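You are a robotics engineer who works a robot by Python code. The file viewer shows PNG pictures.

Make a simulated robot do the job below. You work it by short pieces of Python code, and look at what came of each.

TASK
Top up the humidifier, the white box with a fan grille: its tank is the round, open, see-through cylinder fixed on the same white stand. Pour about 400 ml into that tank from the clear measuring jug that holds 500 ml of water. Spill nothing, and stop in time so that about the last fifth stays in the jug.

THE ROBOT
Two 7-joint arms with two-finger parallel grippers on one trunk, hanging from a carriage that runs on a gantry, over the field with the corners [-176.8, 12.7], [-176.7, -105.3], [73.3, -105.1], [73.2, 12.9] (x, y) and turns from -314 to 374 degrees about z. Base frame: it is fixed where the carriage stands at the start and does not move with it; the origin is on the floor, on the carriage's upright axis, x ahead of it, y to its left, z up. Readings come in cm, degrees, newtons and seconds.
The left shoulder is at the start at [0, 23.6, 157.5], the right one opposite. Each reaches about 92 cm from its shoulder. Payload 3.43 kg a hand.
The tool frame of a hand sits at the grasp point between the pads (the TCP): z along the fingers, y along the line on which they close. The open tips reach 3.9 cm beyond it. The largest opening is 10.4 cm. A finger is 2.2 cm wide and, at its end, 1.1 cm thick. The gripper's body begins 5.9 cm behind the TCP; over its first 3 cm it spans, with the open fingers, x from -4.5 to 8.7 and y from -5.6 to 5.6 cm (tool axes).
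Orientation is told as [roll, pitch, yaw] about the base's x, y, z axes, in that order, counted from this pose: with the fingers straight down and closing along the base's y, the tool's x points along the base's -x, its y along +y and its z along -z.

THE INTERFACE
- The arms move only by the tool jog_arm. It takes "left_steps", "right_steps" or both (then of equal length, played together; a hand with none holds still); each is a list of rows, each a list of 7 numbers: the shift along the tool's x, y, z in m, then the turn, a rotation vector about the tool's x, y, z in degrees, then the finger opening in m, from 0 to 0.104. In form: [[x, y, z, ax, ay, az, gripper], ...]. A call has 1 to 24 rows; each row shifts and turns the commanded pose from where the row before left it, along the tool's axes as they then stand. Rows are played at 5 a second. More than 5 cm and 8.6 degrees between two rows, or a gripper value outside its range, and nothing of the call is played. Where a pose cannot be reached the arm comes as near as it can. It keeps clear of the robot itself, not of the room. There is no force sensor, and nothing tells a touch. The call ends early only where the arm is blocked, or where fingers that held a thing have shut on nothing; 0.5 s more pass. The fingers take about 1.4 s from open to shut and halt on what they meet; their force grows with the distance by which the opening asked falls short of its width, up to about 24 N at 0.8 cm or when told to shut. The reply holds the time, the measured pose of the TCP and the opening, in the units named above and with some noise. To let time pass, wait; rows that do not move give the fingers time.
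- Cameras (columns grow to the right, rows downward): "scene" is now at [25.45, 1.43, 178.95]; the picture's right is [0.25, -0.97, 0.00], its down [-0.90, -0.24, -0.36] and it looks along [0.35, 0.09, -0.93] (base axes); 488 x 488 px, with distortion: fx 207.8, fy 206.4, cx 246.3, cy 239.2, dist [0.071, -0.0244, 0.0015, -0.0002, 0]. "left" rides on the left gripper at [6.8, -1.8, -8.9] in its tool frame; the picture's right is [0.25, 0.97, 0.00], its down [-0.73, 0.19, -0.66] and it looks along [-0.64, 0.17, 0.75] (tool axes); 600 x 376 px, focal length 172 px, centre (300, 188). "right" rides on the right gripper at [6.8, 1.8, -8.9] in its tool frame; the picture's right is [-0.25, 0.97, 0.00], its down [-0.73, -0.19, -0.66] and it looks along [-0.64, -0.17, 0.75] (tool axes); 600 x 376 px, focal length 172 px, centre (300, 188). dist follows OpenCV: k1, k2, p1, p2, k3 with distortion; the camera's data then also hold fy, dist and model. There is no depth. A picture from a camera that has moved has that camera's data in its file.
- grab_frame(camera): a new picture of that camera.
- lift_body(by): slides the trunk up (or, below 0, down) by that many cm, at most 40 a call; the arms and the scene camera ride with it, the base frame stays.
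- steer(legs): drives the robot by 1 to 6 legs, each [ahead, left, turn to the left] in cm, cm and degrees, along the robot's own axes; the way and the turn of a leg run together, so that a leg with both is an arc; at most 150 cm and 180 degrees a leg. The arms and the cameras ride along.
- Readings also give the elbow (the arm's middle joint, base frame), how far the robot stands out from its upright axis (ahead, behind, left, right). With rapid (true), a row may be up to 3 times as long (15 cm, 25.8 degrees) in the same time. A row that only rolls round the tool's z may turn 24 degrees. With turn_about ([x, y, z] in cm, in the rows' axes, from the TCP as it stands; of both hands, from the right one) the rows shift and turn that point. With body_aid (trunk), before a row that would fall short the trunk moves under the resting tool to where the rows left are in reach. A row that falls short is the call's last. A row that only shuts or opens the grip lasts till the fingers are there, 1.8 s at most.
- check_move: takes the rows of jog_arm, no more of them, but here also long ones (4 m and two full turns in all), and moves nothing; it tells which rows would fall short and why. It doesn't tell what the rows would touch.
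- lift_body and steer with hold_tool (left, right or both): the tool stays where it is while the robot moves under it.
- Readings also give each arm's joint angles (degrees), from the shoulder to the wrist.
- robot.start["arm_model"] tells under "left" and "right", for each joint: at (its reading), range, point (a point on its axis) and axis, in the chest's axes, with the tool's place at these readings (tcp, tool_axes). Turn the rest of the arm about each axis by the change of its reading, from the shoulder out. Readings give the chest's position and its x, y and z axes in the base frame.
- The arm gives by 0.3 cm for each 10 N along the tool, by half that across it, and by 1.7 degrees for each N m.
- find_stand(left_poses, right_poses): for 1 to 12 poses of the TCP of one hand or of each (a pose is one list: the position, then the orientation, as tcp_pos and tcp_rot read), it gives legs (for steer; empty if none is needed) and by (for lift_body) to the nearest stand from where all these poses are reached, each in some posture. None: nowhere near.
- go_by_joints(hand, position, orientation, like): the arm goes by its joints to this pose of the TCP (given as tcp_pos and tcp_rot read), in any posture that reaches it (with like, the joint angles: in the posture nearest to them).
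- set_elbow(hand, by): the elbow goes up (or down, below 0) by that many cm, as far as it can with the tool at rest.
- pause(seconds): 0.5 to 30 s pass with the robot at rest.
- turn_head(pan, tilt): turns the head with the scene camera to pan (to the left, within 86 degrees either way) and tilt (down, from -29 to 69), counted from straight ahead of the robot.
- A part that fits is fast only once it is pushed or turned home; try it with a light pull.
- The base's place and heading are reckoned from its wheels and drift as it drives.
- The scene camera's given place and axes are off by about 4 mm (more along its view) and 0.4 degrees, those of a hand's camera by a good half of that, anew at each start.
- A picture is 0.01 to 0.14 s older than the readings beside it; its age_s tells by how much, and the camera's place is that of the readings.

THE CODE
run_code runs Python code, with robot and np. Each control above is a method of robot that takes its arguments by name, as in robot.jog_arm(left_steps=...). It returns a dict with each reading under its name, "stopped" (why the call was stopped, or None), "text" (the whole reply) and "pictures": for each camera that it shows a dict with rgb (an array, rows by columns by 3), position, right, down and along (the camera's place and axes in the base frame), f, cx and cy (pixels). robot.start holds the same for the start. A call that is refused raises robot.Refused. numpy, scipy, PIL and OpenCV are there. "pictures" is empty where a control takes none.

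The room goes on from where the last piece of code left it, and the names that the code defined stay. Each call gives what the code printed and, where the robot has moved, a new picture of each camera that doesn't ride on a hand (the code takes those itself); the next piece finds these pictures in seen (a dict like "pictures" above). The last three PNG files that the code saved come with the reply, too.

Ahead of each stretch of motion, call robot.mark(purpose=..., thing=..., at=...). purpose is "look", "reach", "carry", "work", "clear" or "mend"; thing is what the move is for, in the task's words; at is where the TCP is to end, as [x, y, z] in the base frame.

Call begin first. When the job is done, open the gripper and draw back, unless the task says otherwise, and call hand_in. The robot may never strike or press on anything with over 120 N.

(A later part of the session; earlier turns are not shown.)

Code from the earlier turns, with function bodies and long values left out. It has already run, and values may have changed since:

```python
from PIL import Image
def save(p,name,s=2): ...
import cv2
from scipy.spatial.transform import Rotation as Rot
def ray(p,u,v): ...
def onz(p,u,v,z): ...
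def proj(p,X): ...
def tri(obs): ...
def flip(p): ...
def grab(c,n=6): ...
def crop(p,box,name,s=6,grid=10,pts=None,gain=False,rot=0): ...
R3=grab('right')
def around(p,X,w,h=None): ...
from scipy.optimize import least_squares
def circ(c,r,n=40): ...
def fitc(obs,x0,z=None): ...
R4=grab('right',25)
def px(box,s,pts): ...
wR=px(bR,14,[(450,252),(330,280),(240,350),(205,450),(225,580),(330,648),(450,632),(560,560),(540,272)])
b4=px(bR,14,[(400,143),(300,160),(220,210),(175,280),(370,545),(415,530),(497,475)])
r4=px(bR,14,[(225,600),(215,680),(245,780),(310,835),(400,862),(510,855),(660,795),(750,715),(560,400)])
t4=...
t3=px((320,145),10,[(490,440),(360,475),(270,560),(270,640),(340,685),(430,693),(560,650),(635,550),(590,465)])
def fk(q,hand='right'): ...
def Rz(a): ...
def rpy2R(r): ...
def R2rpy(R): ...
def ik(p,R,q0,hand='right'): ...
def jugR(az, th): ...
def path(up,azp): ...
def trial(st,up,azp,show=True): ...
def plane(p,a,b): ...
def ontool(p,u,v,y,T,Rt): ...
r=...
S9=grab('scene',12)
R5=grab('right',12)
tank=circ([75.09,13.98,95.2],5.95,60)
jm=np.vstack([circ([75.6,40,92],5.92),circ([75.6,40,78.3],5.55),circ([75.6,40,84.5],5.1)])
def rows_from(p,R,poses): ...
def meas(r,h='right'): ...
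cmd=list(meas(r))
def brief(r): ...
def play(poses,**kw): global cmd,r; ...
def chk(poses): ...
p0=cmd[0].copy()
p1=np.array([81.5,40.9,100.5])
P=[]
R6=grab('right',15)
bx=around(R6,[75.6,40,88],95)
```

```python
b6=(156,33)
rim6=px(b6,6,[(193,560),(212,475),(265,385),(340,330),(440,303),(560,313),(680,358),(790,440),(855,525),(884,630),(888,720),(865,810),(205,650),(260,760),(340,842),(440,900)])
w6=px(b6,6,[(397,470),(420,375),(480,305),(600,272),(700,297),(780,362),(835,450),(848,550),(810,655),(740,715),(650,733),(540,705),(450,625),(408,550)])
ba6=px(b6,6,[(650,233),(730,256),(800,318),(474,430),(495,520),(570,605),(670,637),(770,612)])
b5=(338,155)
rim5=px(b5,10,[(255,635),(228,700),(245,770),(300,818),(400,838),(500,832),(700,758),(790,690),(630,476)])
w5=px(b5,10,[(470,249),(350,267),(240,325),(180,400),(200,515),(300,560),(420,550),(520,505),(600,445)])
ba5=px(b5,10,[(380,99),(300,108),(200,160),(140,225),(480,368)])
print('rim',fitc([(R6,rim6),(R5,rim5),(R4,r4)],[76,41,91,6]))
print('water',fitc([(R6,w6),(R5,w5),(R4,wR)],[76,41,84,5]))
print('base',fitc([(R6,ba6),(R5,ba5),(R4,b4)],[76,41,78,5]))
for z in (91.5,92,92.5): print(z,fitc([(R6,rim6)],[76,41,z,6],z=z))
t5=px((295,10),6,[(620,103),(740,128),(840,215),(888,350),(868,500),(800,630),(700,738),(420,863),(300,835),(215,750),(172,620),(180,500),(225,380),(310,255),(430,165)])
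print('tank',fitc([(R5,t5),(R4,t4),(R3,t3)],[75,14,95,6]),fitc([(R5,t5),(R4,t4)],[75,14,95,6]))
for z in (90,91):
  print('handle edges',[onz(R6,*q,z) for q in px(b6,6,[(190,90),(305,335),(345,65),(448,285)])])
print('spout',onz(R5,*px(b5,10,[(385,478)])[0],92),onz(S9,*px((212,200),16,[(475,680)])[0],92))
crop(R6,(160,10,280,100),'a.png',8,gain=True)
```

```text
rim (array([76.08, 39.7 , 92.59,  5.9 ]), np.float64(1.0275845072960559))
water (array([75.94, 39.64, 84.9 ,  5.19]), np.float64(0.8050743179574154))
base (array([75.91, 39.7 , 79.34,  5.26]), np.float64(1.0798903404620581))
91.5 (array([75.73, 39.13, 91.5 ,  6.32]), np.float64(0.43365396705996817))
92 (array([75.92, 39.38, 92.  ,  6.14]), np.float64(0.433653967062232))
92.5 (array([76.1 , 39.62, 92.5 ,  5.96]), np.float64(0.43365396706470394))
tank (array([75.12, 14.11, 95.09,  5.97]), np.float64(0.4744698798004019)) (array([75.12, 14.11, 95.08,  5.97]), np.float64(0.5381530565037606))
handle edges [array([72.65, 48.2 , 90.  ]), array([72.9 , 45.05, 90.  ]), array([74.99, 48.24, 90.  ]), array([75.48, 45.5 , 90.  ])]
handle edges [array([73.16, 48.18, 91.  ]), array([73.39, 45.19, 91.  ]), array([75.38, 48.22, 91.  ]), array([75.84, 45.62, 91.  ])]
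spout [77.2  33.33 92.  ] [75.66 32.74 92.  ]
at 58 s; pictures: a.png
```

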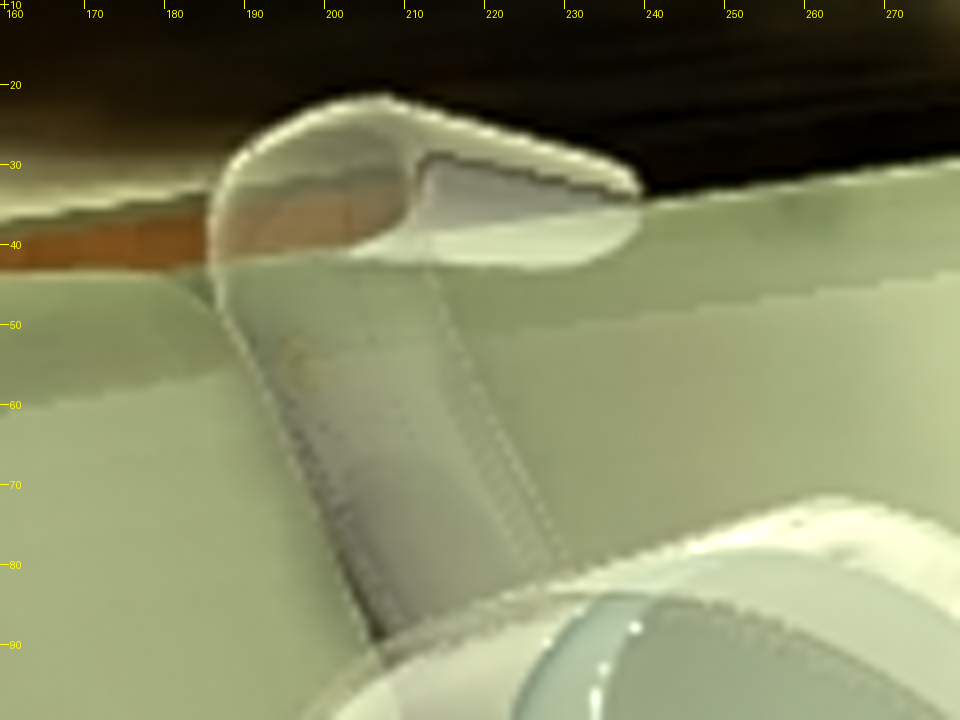

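```python
G=Rot.from_euler('x',-2.5,degrees=True).as_matrix()@np.diag([-1.,1,-1]);print(G)
g=np.array([0,5.73,-1.7]);C0=np.array([76.05,39.65,92.5]);J0=jugR(-80,0)
off=cmd[0]-meas(r)[0];print(off)
pg=C0+J0@g+off;Rg=J0@G
from scipy.spatial.transform import Slerp
def seg(p0,R0,p1,R1,n,g0,g1=None,ease=True):
    g1=g0 if g1 is None else g1
    sl=Slerp([0,1],Rot.from_matrix([R0,R1]));out=[]
    for i in range(1,n+1):
        s=i/n;e=s*s*(3-2*s) if ease else s
        out.append((p0+(p1-p0)*e,sl(e).as_matrix(),g0+(g1-g0)*s))
    return out
robot.mark(purpose="reach",thing="clear measuring jug",at=[float(x) for x in pg])
P=seg(cmd[0],cmd[1],pg,Rg,7,4,2.4)+[(pg,Rg,1.8),(pg,Rg,1.3),(pg,Rg,0),(pg,Rg,0)]
play(P)
R7=grab('right',12);r7=r
jm=np.vstack([circ(C0,5.93),circ([76,39.65,84.9],5.19)])
save(R7,'a.png')
crop(R7,(100,10,360,270),'b.png',4,pts=jm,gain=True,grid=20)
```

```text
[[-1.    0.    0.  ]
 [ 0.    1.   -0.04]
 [ 0.   -0.04 -1.  ]]
[-0.07  0.2   0.02]
{'t': 62.1, 'right_tcp_pos': [81.6, 40.86, 90.96], 'right_tcp_rot': [-3.0, -0.1, -79.8], 'right_finger_gap': 0.5, 'right_joint angles': [11.2, 21.0, 42.8, 21.2, 151.1, 102.7, -31.6], 'right_elbow': [89.93, 4.45, 119.29], 'chest position': [72.17, -25.91, 138.17], 'stopped': None}
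at 62 s; pictures: scene, a.png, b.png
```

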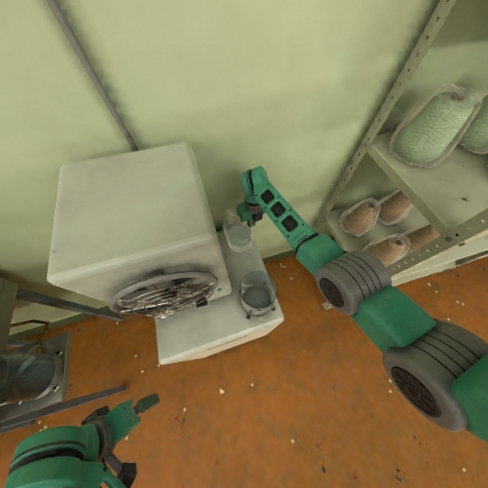

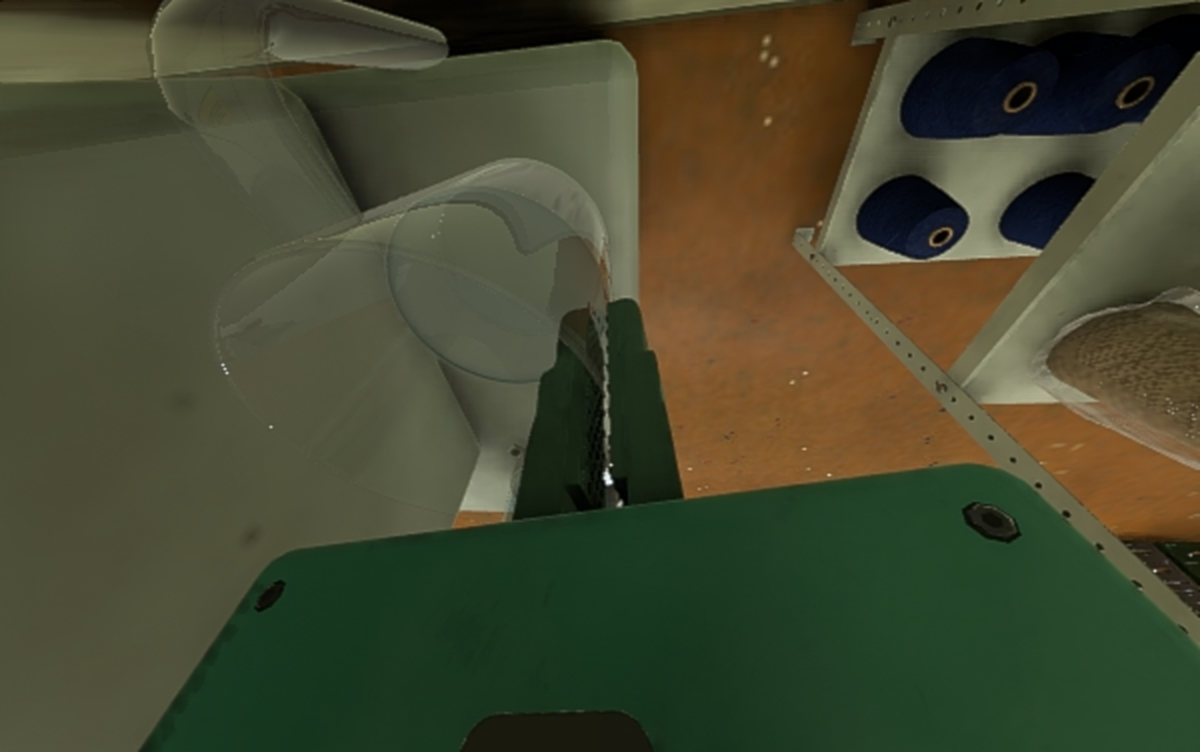

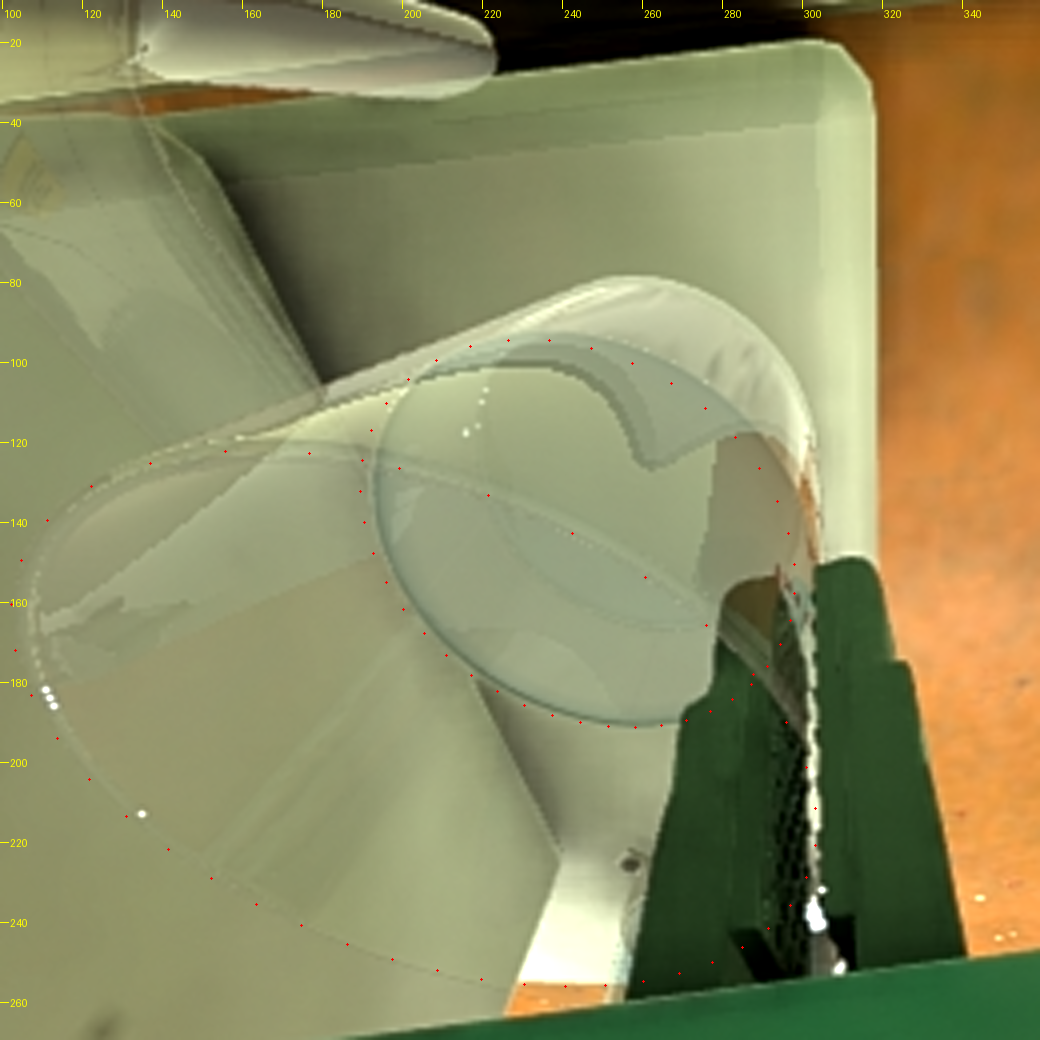

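```python
robot.mark(purpose="carry",thing="clear measuring jug",at=[81,14,103])
play(seg(cmd[0],cmd[1],pg+[0.5,-0.5,4],Rg,5,0))
R8=grab('right',12);r8=r
crop(R8,(100,10,360,270),'b.png',4,pts=jm+meas(r8)[0]-meas(r7)[0],gain=True,grid=20)
```

```text
{'t': 63.8, 'right_tcp_pos': [82.33, 40.32, 94.98], 'right_tcp_rot': [-2.3, -0.2, -80.4], 'right_finger_gap': 0.5, 'right_joint angles': [11.2, 16.7, 50.4, 23.3, 146.7, 110.2, -34.4], 'right_elbow': [90.24, 3.72, 119.48], 'chest position': [72.19, -25.93, 138.17], 'stopped': None}
at 64 s; pictures: scene, b.png
```

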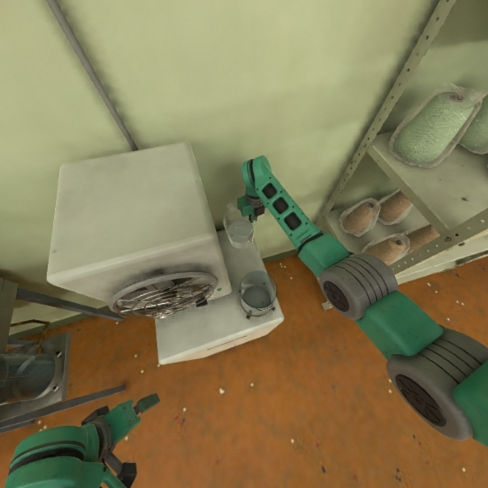

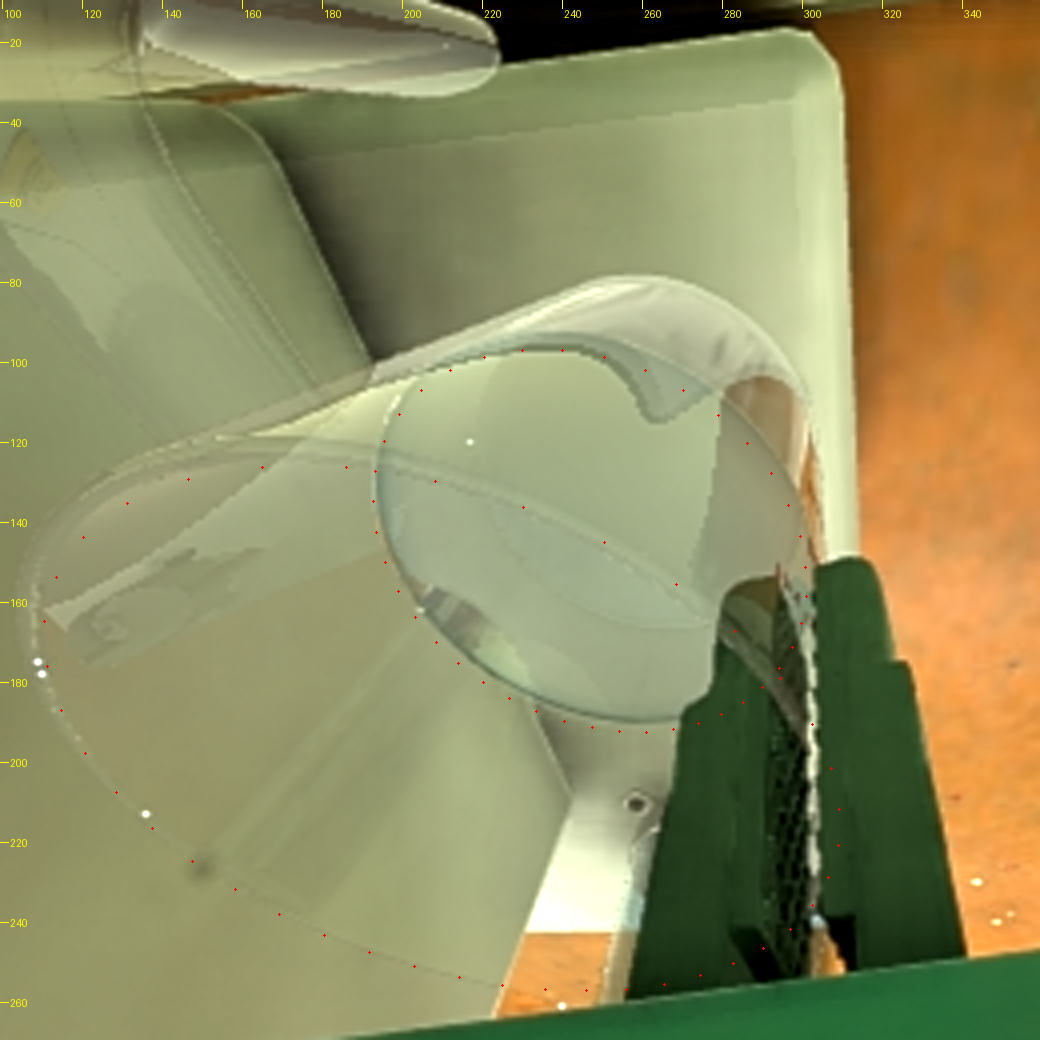

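```python
print('hum side',[onz(R8,*q,78) for q in px((100,10),4,[(572,795),(372,358),(280,170)])],onz(R5,*px((295,10),6,[(628,500)])[0],78))
H=13.9;rb=4.93;rt=5.65
zz,xx=np.meshgrid(np.linspace(-H,0,400),np.linspace(-6,6,600),indexing='ij')
rr=rt+(rt-rb)*zz/H;ww=2*np.sqrt(np.maximum(0,rr**2-xx**2))*(H/400)*(12/599)
def vol(th,lipr=rt,head=0):
    t=np.radians(th);h=-xx*np.sin(t)+zz*np.cos(t);return ww[h<-lipr*np.sin(t)+head].sum()
print('start',ww[zz<-7.6].sum())
for th in (45,48,51,54,57,60,64,68,70,72,74,76,78,80): print(th,round(vol(th)),round(vol(th,6.1)),round(vol(th,6.5)))
TK=np.array([75.15,14.15,95.1]);lip=np.array([6.6,0,0])
a=np.linspace(0,2*np.pi,48,endpoint=False)
JP=np.vstack([np.c_[(5.95+0.65*z/14.4)*np.cos(a),(5.95+0.65*z/14.4)*np.sin(a),np.full(48,z)] for z in np.linspace(-14.5,0,40)]+[[[6.8-0.3*k,y,-k] for k in np.linspace(0,3,10) for y in (-.5,0,.5)]])
def pose(az,th,L):
    J=jugR(az,th);return np.array(L)+J@(g-lip),J@G
def clear(p,R):
    J=R@G.T;X=(JP-g)@J.T+p
    rad=np.hypot(X[:,0]-TK[0],X[:,1]-TK[1])
    dt=np.hypot(np.maximum(0,np.abs(rad-5.8)-.2),np.maximum(0,X[:,2]-TK[2])).min()
    dh=np.hypot(np.maximum(0,X[:,0]-68.2),np.maximum(0,18.5-X[:,1])).min()
    return round(dt,1),round(dh,1),round(X[:,2].min()-78,1)
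AZ=-102;u=np.array([np.cos(np.radians(AZ)),np.sin(np.radians(AZ)),0]);v=np.array([-u[1],u[0],0])
def lipat(th):
    back=np.interp(th,[42,50,60,75],[2.6,2.0,1.8,1.7]);up=np.interp(th,[42,50,60,75],[4.2,3.8,3.0,2.2])
    return TK-back*u+0.4*v+[0,0,up]
for th in (42,46,50,55,60,65,70,75,80): print(th,lipat(th),clear(*pose(AZ,th,lipat(th))))
from scipy.interpolate import PchipInterpolator as PI
Lnow=cmd[0]+J0@(lip-g);print(Lnow)
K=np.array([np.r_[-80,0,Lnow],np.r_[-88,10,77.6,27.5,100],np.r_[-98,27,76.9,21,100.6],np.r_[AZ,42,lipat(42)]])
sp=PI([0,.33,.67,1],K)
P=[]
for i in range(1,21):
    s=i/20;e=s*s*(3-2*s);k=sp(e);P.append((*pose(k[0],k[1],k[2:]),0));print(k,clear(*P[-1][:2]))
t=chk(P+[(*pose(AZ,th,lipat(th)),0) for th in (52,62,72,82)])
```

```text
hum side [array([66.48, 19.19, 78.  ]), array([66.58, 42.12, 78.  ]), array([66.42, 47.31, 78.  ])] [66.52 20.97 78.  ]
start 512.5994130702566
45 698 658 622
48 645 601 562
51 586 538 495
54 521 469 424
57 453 400 356
60 387 335 292
64 305 254 213
68 229 182 145
70 194 149 115
72 161 119 87
74 130 91 62
76 102 65 41
78 76 43 23
80 52 25 10
42 [76.08 16.61 99.3 ] (np.float64(1.2), np.float64(3.0), np.float64(11.4))
46 [76.02 16.32 99.1 ] (np.float64(1.2), np.float64(2.9), np.float64(12.0))
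50 [75.96 16.02 98.9 ] (np.float64(1.3), np.float64(2.8), np.float64(12.6))
55 [75.94 15.93 98.5 ] (np.float64(1.3), np.float64(2.7), np.float64(13.3))
60 [75.92 15.83 98.1 ] (np.float64(1.4), np.float64(2.6), np.float64(14.0))
65 [75.91 15.79 97.83] (np.float64(1.6), np.float64(2.5), np.float64(14.9))
70 [75.9  15.76 97.57] (np.float64(1.7), np.float64(2.3), np.float64(15.8))
75 [75.89 15.73 97.3 ] (np.float64(1.9), np.float64(2.2), np.float64(16.8))
80 [75.89 15.73 97.3 ] (np.float64(2.3), np.float64(2.2), np.float64(18.1))
[77.63 32.85 96.52]
[-80.16   0.15  77.63  32.74  96.63] (np.float64(12.5), np.float64(2.4), np.float64(4.1))
[-80.61   0.6   77.63  32.43  96.93] (np.float64(12.3), np.float64(2.4), np.float64(4.4))
[-81.35   1.38  77.63  31.94  97.4 ] (np.float64(11.9), np.float64(2.5), np.float64(4.9))
[-82.34   2.51  77.62  31.26  98.  ] (np.float64(11.3), np.float64(2.6), np.float64(5.6))
[-83.59   4.03  77.62  30.43  98.65] (np.float64(10.7), np.float64(2.7), np.float64(6.3))
[-85.06   5.93  77.61  29.45  99.28] (np.float64(10.1), np.float64(2.9), np.float64(7.0))
[-86.73   8.22  77.61  28.34  99.78] (np.float64(9.3), np.float64(3.1), np.float64(7.6))
[-88.61  10.87  77.59  27.11 100.07] (np.float64(8.4), np.float64(3.3), np.float64(8.1))
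[-90.9   14.2   77.5   25.69 100.26] (np.float64(7.3), np.float64(3.5), np.float64(8.5))
[-93.4   18.08  77.34  24.17 100.43] (np.float64(6.3), np.float64(3.6), np.float64(9.0))
[-95.75  22.12  77.14  22.68 100.54] (np.float64(5.3), np.float64(3.6), np.float64(9.6))
[-97.59  25.93  76.95  21.36 100.6 ] (np.float64(4.5), np.float64(3.6), np.float64(10.1))
[-98.81  29.28  76.79  20.26 100.57] (np.float64(3.8), np.float64(3.5), np.float64(10.6))
[-99.85  32.34  76.63  19.29 100.42] (np.float64(3.2), np.float64(3.5), np.float64(10.9))
[-100.67   35.08   76.49   18.47  100.19] (np.float64(2.6), np.float64(3.4), np.float64(11.1))
[-101.27   37.43   76.35   17.8    99.94] (np.float64(2.1), np.float64(3.3), np.float64(11.2))
[-101.65   39.35   76.24   17.28   99.69] (np.float64(1.7), np.float64(3.2), np.float64(11.3))
[-101.87   40.78   76.16   16.91   99.48] (np.float64(1.4), np.float64(3.1), np.float64(11.4))
[-101.97   41.69   76.1    16.69   99.35] (np.float64(1.3), np.float64(3.0), np.float64(11.4))
[-102.     42.     76.08   16.61   99.3 ] (np.float64(1.2), np.float64(3.0), np.float64(11.4))
every row is in reach
at 64 s; pictures: scene
```

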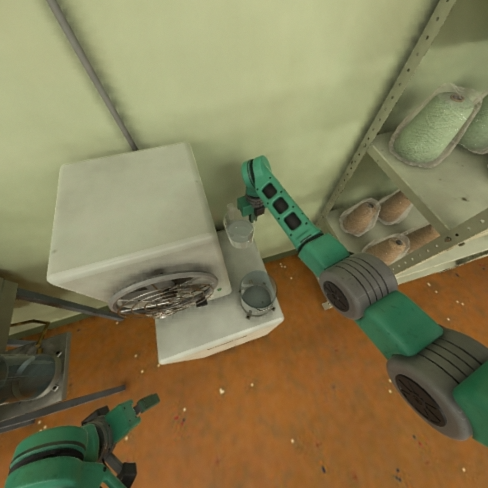

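```python
def lipat(th):
    back=np.interp(th,[42,50,60,75],[2.6,2.0,1.8,1.7]);up=np.interp(th,[42,50,60,75],[4.6,4.1,3.3,2.4])
    return TK-back*u+0.1*v+[0,0,up]
K=np.array([np.r_[-80,0,Lnow],np.r_[-88,10,77.5,27.5,100.2],np.r_[-98,27,76.6,21,100.8],np.r_[AZ,42,lipat(42)]])
sp=PI([0,.33,.67,1],K)
P=[]
for i in range(1,23):
    s=i/22;e=s*s*(3-2*s);k=sp(e);P.append((*pose(k[0],k[1],k[2:]),0))
robot.mark(purpose="carry",thing="clear measuring jug",at=[float(x) for x in P[-1][0]])
play(P)
def state(r):
    p,R=meas(r);J=R@G.T;C=p-J@g
    zax=J[:,2]
    print('cmd',cmd[0],'meas',p,'lip',C+J@lip,'tilt',np.degrees(np.arccos(zax[2])).round(1),'az',np.degrees(np.arctan2(zax[1],zax[0])).round(1),'side',np.degrees(np.arcsin(J[2,1])).round(1),'clear',clear(p,R))
    return C,J
def look():
    global Sx,Rx,C,J
    C,J=state(r)
    Sx=grab('scene',10);Rx=grab('right',10)
    m=np.vstack([circ([0,0,0],5.93),circ([0,0,-H],rb),[lip]])@J.T+C
    crop(Rx,(80,10,360,290),'a.png',4,pts=m,gain=True,grid=20)
    crop(Sx,around(Sx,TK+[0,3,0],50),'b.png',10,pts=np.vstack([m[-1:],circ(TK,5.97)]),gain=True)
look();R9=Rx;r9=r
```

```text
{'t': 69.3, 'right_tcp_pos': [82.82, 21.38, 102.8], 'right_tcp_rot': [-2.7, 41.7, -102.1], 'right_finger_gap': 0.5, 'right_joint angles': [-6.5, -54.8, 54.5, 106.1, 130.5, 85.2, 15.5], 'right_elbow': [98.65, -25.75, 112.2], 'chest position': [72.08, -26.03, 137.69], 'stopped': None}
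cmd [ 82.65  21.39 102.85] meas [ 82.82  21.38 102.8 ] lip [75.95 16.64 99.69] tilt 41.7 az -101.8 side -0.1 clear (np.float64(1.4), np.float64(2.9), np.float64(11.7))
at 70 s; pictures: scene, a.png, b.png
```

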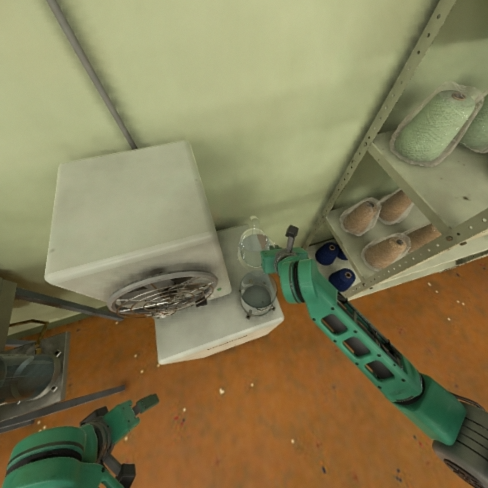

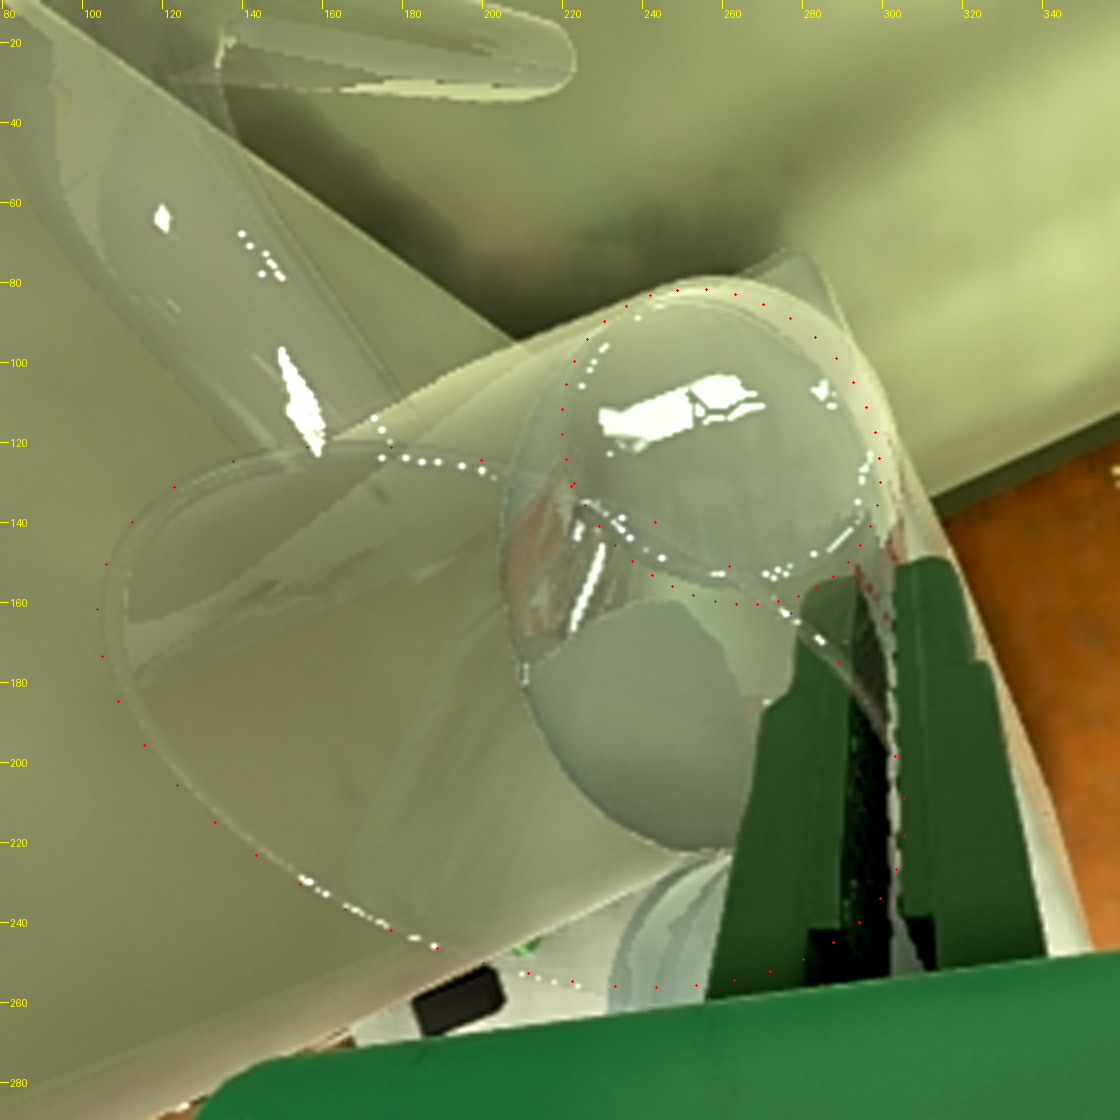

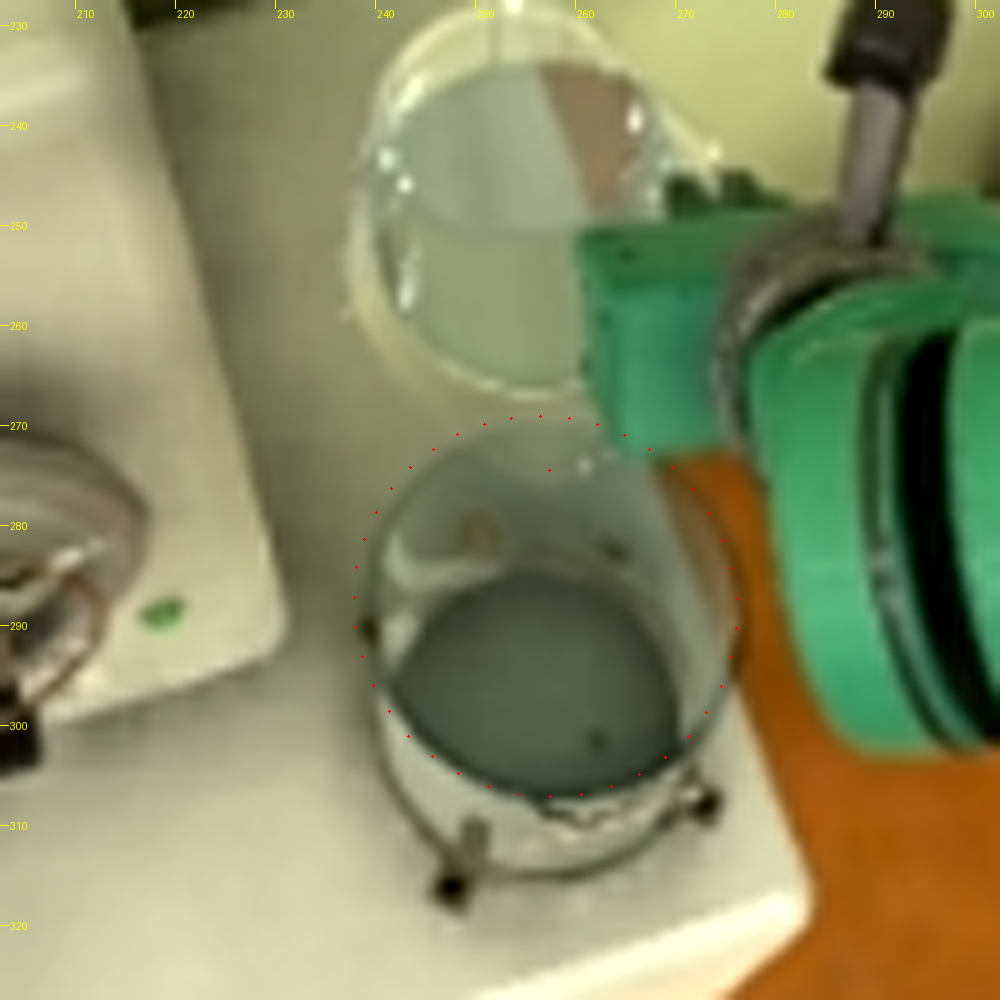

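```python
def outline(C,J,zw,n=360):
    # water outline in base frame for a level zw
    nz=J[2,:];out=[]
    for a in np.linspace(0,2*np.pi,n,endpoint=False):
        e=np.array([np.cos(a),np.sin(a),0]);A=rb*e+[0,0,-H];B=rt*e
        fa=A@nz+C[2]-zw;fb=B@nz+C[2]-zw
        if fa*fb<0: out.append(A+(B-A)*fa/(fa-fb))
    for y in np.linspace(-rb,rb,n//4):
        x=(zw-C[2]+H*nz[2]-y*nz[1])/nz[0]
        if x*x+y*y<rb*rb: out.append([x,y,-H])
    return np.array(out)@J.T+C
def volat(C,J,zw):
    t=np.arccos(J[2,2]);return ww[-xx*np.sin(t)+zz*np.cos(t)+C[2]<zw].sum()
def fitw(p,C,J,pts):
    best=[]
    for zw in np.arange(C[2]-14,C[2]-3,0.04):
        V=volat(C,J,zw)
        if V<15 or V>650: continue
        O=proj(p,outline(C,J,zw));best.append((np.sqrt(np.mean([np.linalg.norm(O-q,axis=1).min()**2 for q in pts])),zw,V))
    e,zw,V=min(best);print('err',round(e,2),'level',round(zw,2),'vol',round(V),'lip r',round((C[2]-zw)/np.sqrt(1-J[2,2]**2),2));return zw
zw=fitw(R9,C,J,px((80,10),4,[(500,560),(510,470),(545,375),(520,690),(570,780),(640,838),(700,853)]))
robot.mark(purpose="work",thing="humidifier tank",at=[float(x) for x in pose(AZ,72,lipat(72))[0]])
ths=[43,44.3,45.6,46.8,47.8]+list(np.linspace(48.5,68,39))
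P=[(*pose(AZ,th,lipat(th)),0) for th in ths]
play(P[:24])
Sm=robot.grab_frame(camera='scene')['pictures']['scene']
if not r['stopped']: play(P[24:])
Sn=robot.grab_frame(camera='scene')['pictures']['scene']
bx=around(Sm,TK+[0,3,0],50)
crop(Sm,bx,'c.png',7,gain=True);a1=np.array(Image.open('c.png'));crop(Sn,bx,'c.png',7,gain=True)
Image.fromarray(np.hstack([a1,np.array(Image.open('c.png'))])).save('c.png')
look();R10=Rx;r10=r
```

```text
err 0.69 level 97.96 vol 471 lip r 9.2
{'t': 74.9, 'right_tcp_pos': [82.41, 19.59, 103.21], 'right_tcp_rot': [-3.1, 57.5, -102.9], 'right_finger_gap': 0.5, 'right_joint angles': [-15.3, -54.1, 38.1, 116.5, 115.7, 72.6, 35.9], 'right_elbow': [102.44, -28.24, 111.67], 'chest position': [72.27, -26.06, 137.55], 'stopped': None}
{'t': 79.3, 'right_tcp_pos': [82.23, 18.62, 103.5], 'right_tcp_rot': [-2.8, 68.0, -102.5], 'right_finger_gap': 0.5, 'right_joint angles': [-21.1, -54.7, 32.8, 117.1, 101.0, 68.4, 51.1], 'right_elbow': [104.76, -28.85, 111.96], 'chest position': [72.26, -26.04, 137.55], 'stopped': None}
cmd [ 82.06  18.61 103.4 ] meas [ 82.23  18.62 103.5 ] lip [75.76 15.88 98.03] tilt 68.0 az -102.2 side -0.1 clear (np.float64(2.0), np.float64(2.3), np.float64(15.8))
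at 82 s; pictures: scene, c.png, a.png, b.png
```

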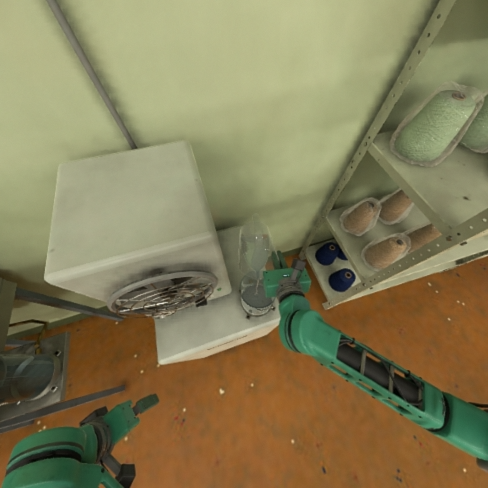

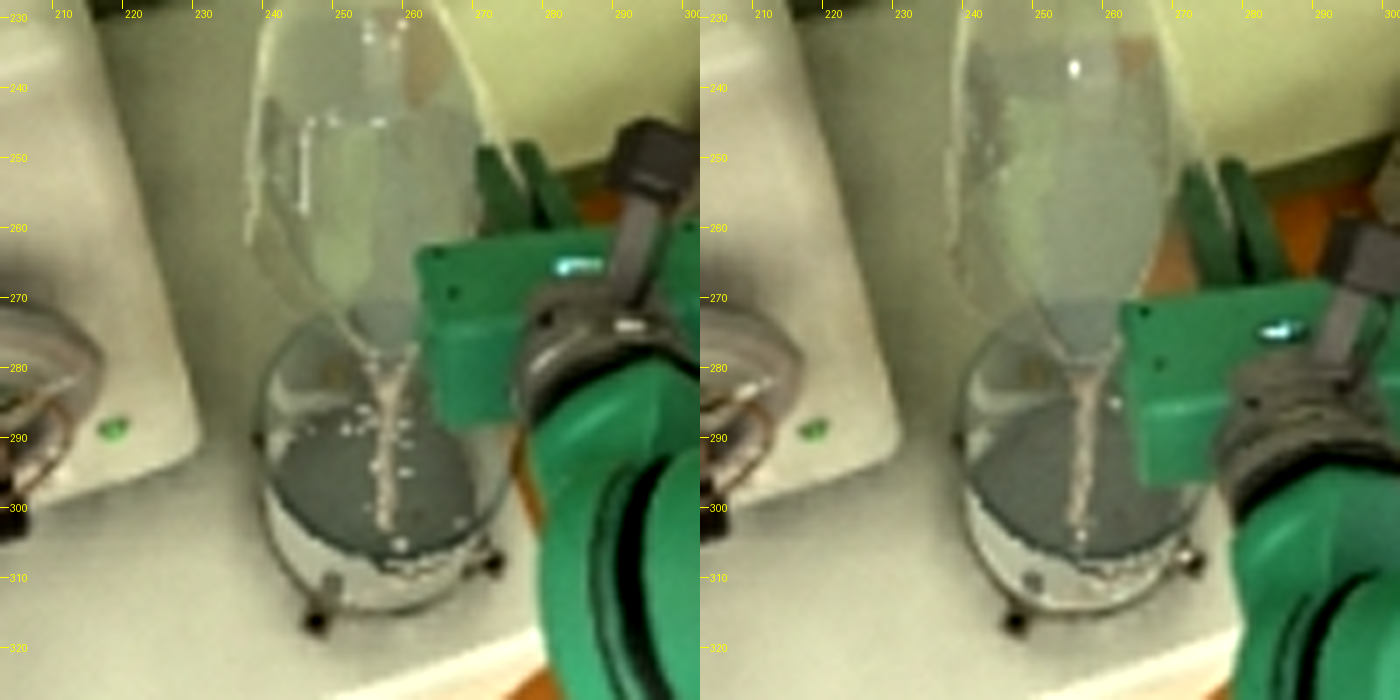

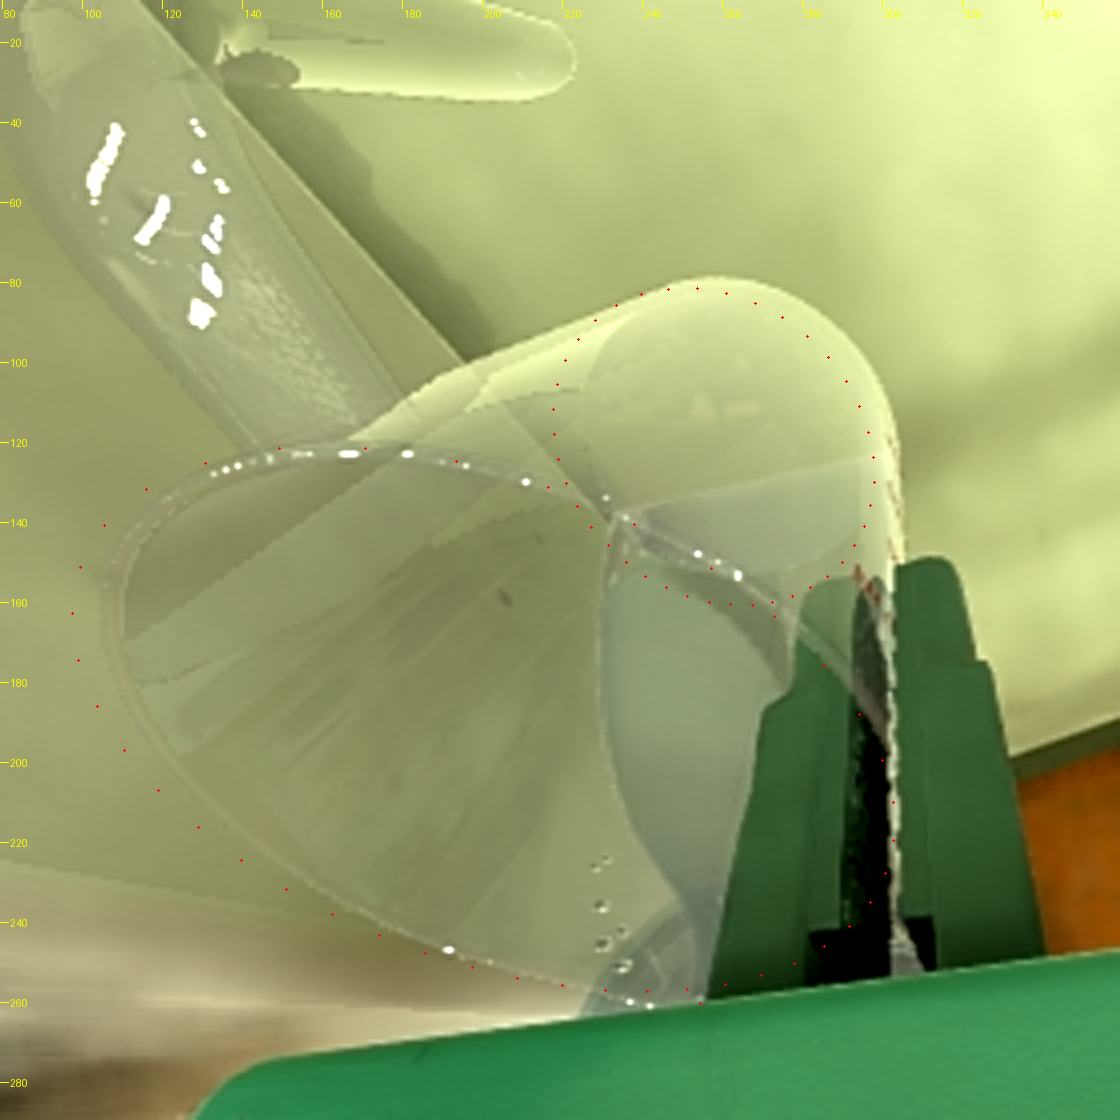

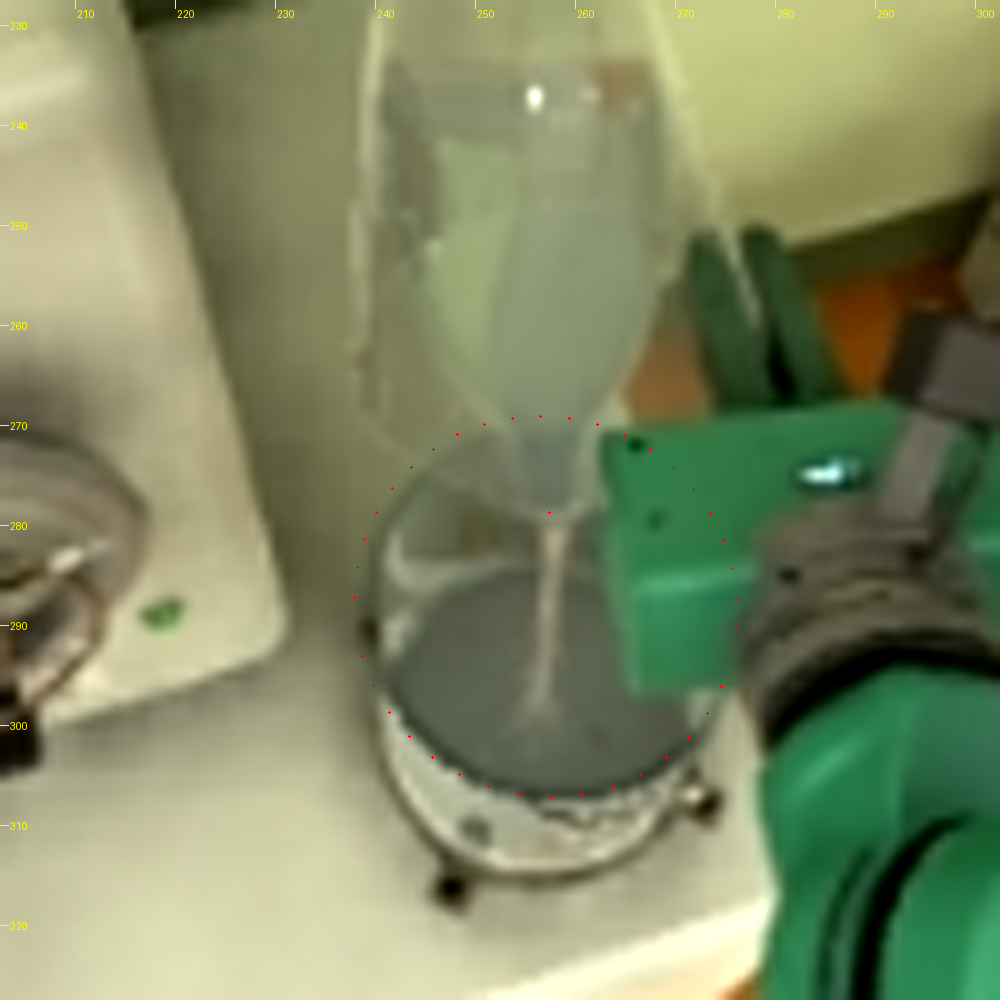

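```python
b8=(100,10);b9=(80,10)
rimpts=px(b9,4,[(104,620),(118,540),(170,483),(240,452),(340,440),(430,445),(530,467),(120,700),(165,775),(240,850),(340,912),(450,955),(560,987)])
W8=px(b8,4,[(373,490),(385,425),(430,372),(490,340),(550,331),(620,340),(690,372),(385,555),(420,615),(480,672),(560,712),(640,724)])
W9=px(b9,4,[(500,560),(508,480),(535,395),(520,690),(570,780),(640,838),(700,853),(690,297),(760,320),(830,385)])
def camM(p): return np.array([p['right'],p['down'],p['along']])
def pin(X): return np.c_[300+172*X[:,0]/X[:,2],188+172*X[:,1]/X[:,2]]
def sd(Pp,pts):
    e=[]
    for q in pts:
        i=np.linalg.norm(Pp-q,axis=1).argmin();i=min(max(i,1),len(Pp)-2)
        t=Pp[i+1]-Pp[i-1];n=np.array([t[1],-t[0]]);e.append(n@(q-Pp[i])/np.linalg.norm(n))
    return e
M10=camM(R10);Cc=M10@(C-R10['position']);Jc=M10@J
aa=np.linspace(0,2*np.pi,720)+np.pi/2;E=np.c_[np.cos(aa),np.sin(aa),0*aa]
def V_(n,d,rb,rt,H):
    z=(np.arange(600)+.5)/600*-H;rr=rt+(rt-rb)*z/H;s=max(np.hypot(n[0],n[1]),.02)
    k=np.clip((d-n[2]*z)/s/rr,-1,1);return (rr**2*(np.pi/2+np.arcsin(k)+k*np.sqrt(1-k*k))).mean()*H
def wres(x,p,d,wall,chord=None):
    c=x[:3];Jq=Jc@cv2.Rodrigues(np.radians([x[3],x[4],0]))[0];rb,rt,H=x[5:8]
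    n=Jq.T@camM(p)[:,2];A=rb*E+[0,0,-H];B=rt*E
    s=(d-A@n)/((B-A)@n);X=(A+(B-A)*s[:,None])[(s>-.15)&(s<1.1)]
    e=sd(pin(X@Jq.T+c),wall)
    if chord:
        y=np.linspace(-6,6,100);X=np.c_[(d+H*n[2]-y*n[1])/n[0],y,0*y-H];e+=sd(pin(X@Jq.T+c),chord)
    return e,V_(n,d,rb,rt,H),n
W10=px(b9,4,[(612,530),(599,600),(597,670),(602,750),(622,820)]);K10=px(b9,4,[(625,509),(720,488),(800,471),(880,455)])
def f(x):
    c=x[:3];Jq=Jc@cv2.Rodrigues(np.radians([x[3],x[4],0]))[0]
    e=sd(pin(5.93*E@Jq.T+c),rimpts)
    e8,V8,_=wres(x,R8,x[8],W8);e9,V9,_=wres(x,R9,x[9],W9);e10,V10,_=wres(x,R10,x[10],W10,K10)
    return np.r_[e,e8,e9,e10,(V8-500)/15,(V9-V8)/5,(c-Cc)/.4,x[3:5]/1.5,(x[5]-4.93)/.3,(x[6]-5.65)/.15,(x[7]-13.9)/.5]
s=least_squares(f,np.r_[Cc,0,0,4.93,5.65,13.9,-7.6,-6,-5.8]);X=s.x
print(Cc,X,s.fun)
for p,d,W in ((R8,X[8],W8),(R9,X[9],W9),(R10,X[10],W10)):
    _,V,n=wres(X,p,d,W);print(V,np.degrees(np.arccos(n[2])),-d/np.hypot(n[0],n[1]))
look();R11=Rx
crop(R11,(205,95,315,265),'a.png',7,gain=True)
```

```text
[-5.73  1.64 11.12] [-5.37  1.62 11.03  0.56 -0.62  4.9   5.67 14.2  -7.93 -6.08 -5.96] [ 1.58  0.35 -0.4  -0.48  0.06 -0.    0.15  0.23 -0.64 -1.24 -0.64  0.49
 -0.34 -0.37 -0.31  0.74  0.37 -0.03 -0.53 -0.39 -0.77 -0.59 -0.46 -0.29
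  0.08  0.09 -0.05 -1.1  -0.33  0.1   0.54  1.14 -0.44  0.09  0.08  1.78
  0.58  0.38 -0.48 -0.48  1.05  0.54 -0.05 -0.89  0.5  -0.67  0.88 -0.05
 -0.24  0.37 -0.42 -0.09  0.15  0.6 ]
507.44599844128544 1.0723798982754653 431.8131571042784
504.1060739699631 41.149483948215945 9.24161738056038
168.80267157569938 67.37704996899062 6.451735842485849
cmd [ 82.06  18.61 103.4 ] meas [ 82.23  18.62 103.5 ] lip [75.76 15.88 98.03] tilt 68.0 az -102.2 side -0.1 clear (np.float64(2.0), np.float64(2.3), np.float64(15.8))
at 88 s; pictures: b.png, a.png
```

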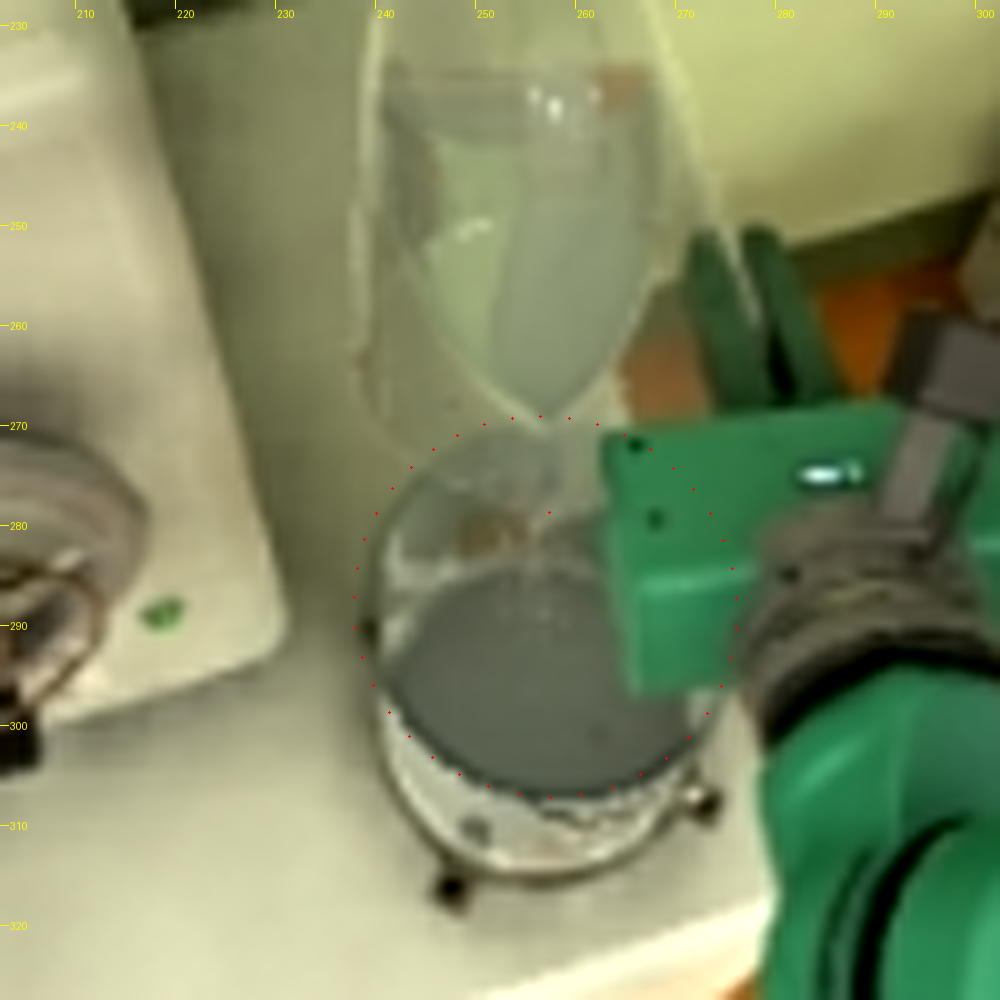

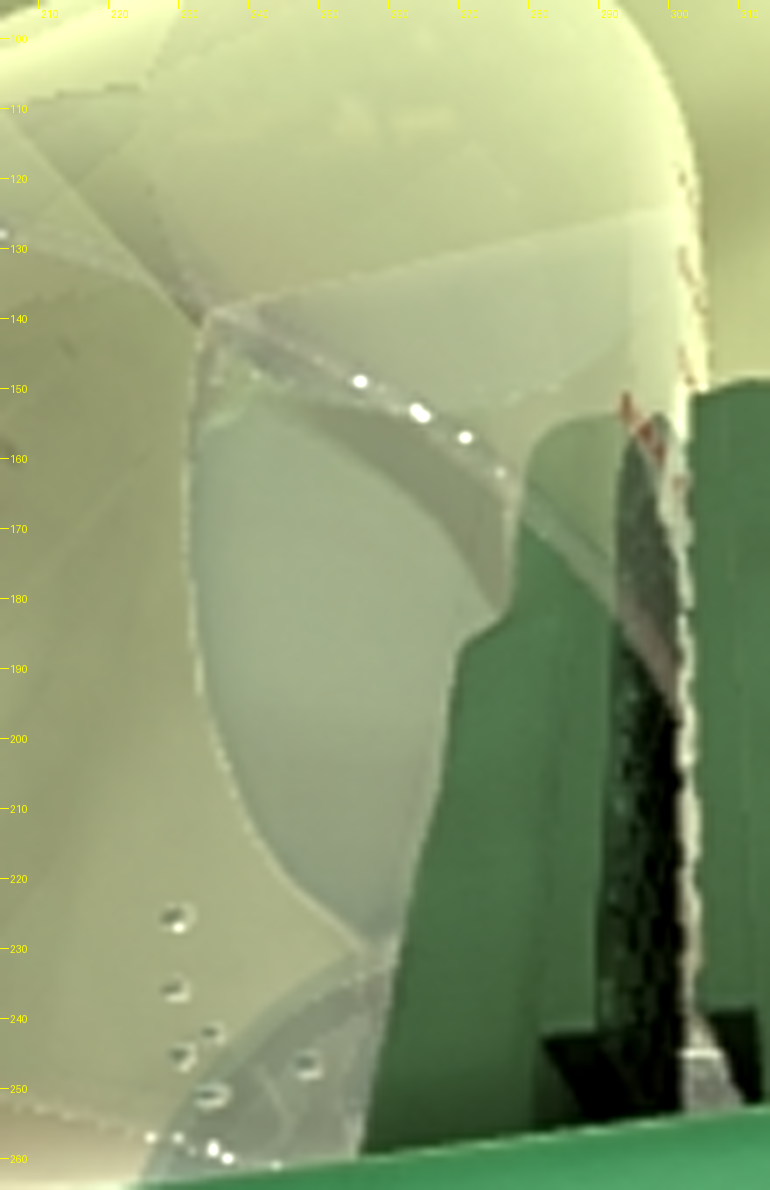

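```python
bb=(205,95)
def fitd(p,W,Kc):
    s=least_squares(lambda d:np.array(wres(X,p,d[0],W,Kc)[0]),[-6.1]);_,V,n=wres(X,p,s.x[0],W,Kc)
    th=np.degrees(np.arccos(n[2]));lr=-s.x[0]/np.hypot(n[0],n[1])
    print('V',round(V),'tilt',round(th,1),'lipr',round(lr,2),s.fun);return V,th,lr
W11=px(bb,7,[(200,350),(188,480),(190,600),(205,720),(240,810),(285,880),(340,928)]);K11=px(bb,7,[(230,306),(380,270),(520,240),(660,210)])
V,th,lr=fitd(R11,W11,K11);fitd(R11,W11,None);fitd(R11,[],K11)
for dth in np.arange(0,6,.5):
    t=np.radians(th+dth);print(68+dth,round(V_(np.array([-np.sin(t),0,np.cos(t)]),-lr*np.sin(t),*X[5:8])))
```

```text
V 146 tilt 67.4 lipr 6.71 [ 1.16  0.9   0.63 -0.04  0.52  0.58 -0.56  1.24  1.22  0.71  0.19]
V 144 tilt 67.4 lipr 6.72 [ 1.07  0.78  0.48 -0.23  0.27  0.25 -0.95]
V 155 tilt 67.4 lipr 6.6 [ 0.44  0.4  -0.13 -0.67]
68.0 146
68.5 137
69.0 130
69.5 122
70.0 114
70.5 107
71.0 100
71.5 93
72.0 86
72.5 79
73.0 73
73.5 67
at 88 s; pictures: none, as the robot has not moved
```

```python
robot.mark(purpose="work",thing="humidifier tank",at=[float(x) for x in pose(AZ,71.3,lipat(71.3))[0]])
play([(*pose(AZ,th,lipat(th)),0) for th in (68.6,69.4,70.2,70.9,71.3)])
r=robot.pause(seconds=3)
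look();R12=Rx
crop(R12,(205,95,315,265),'a.png',7,gain=True)
```

```text
{'t': 89.6, 'right_tcp_pos': [82.14, 18.27, 103.66], 'right_tcp_rot': [-3.7, 71.4, -103.4], 'right_finger_gap': 0.5, 'right_joint angles': [-22.7, -54.6, 31.1, 117.0, 96.0, 67.8, 56.0], 'right_elbow': [105.13, -28.44, 112.34], 'chest position': [72.27, -26.04, 137.55], 'stopped': None}
cmd [ 81.99  18.27 103.43] meas [ 82.12  18.29 103.69] lip [75.69 15.88 98.02] tilt 71.4 az -102.1 side -0.4 clear (np.float64(2.3), np.float64(2.2), np.float64(16.6))
at 95 s; pictures: scene, b.png, a.png
```

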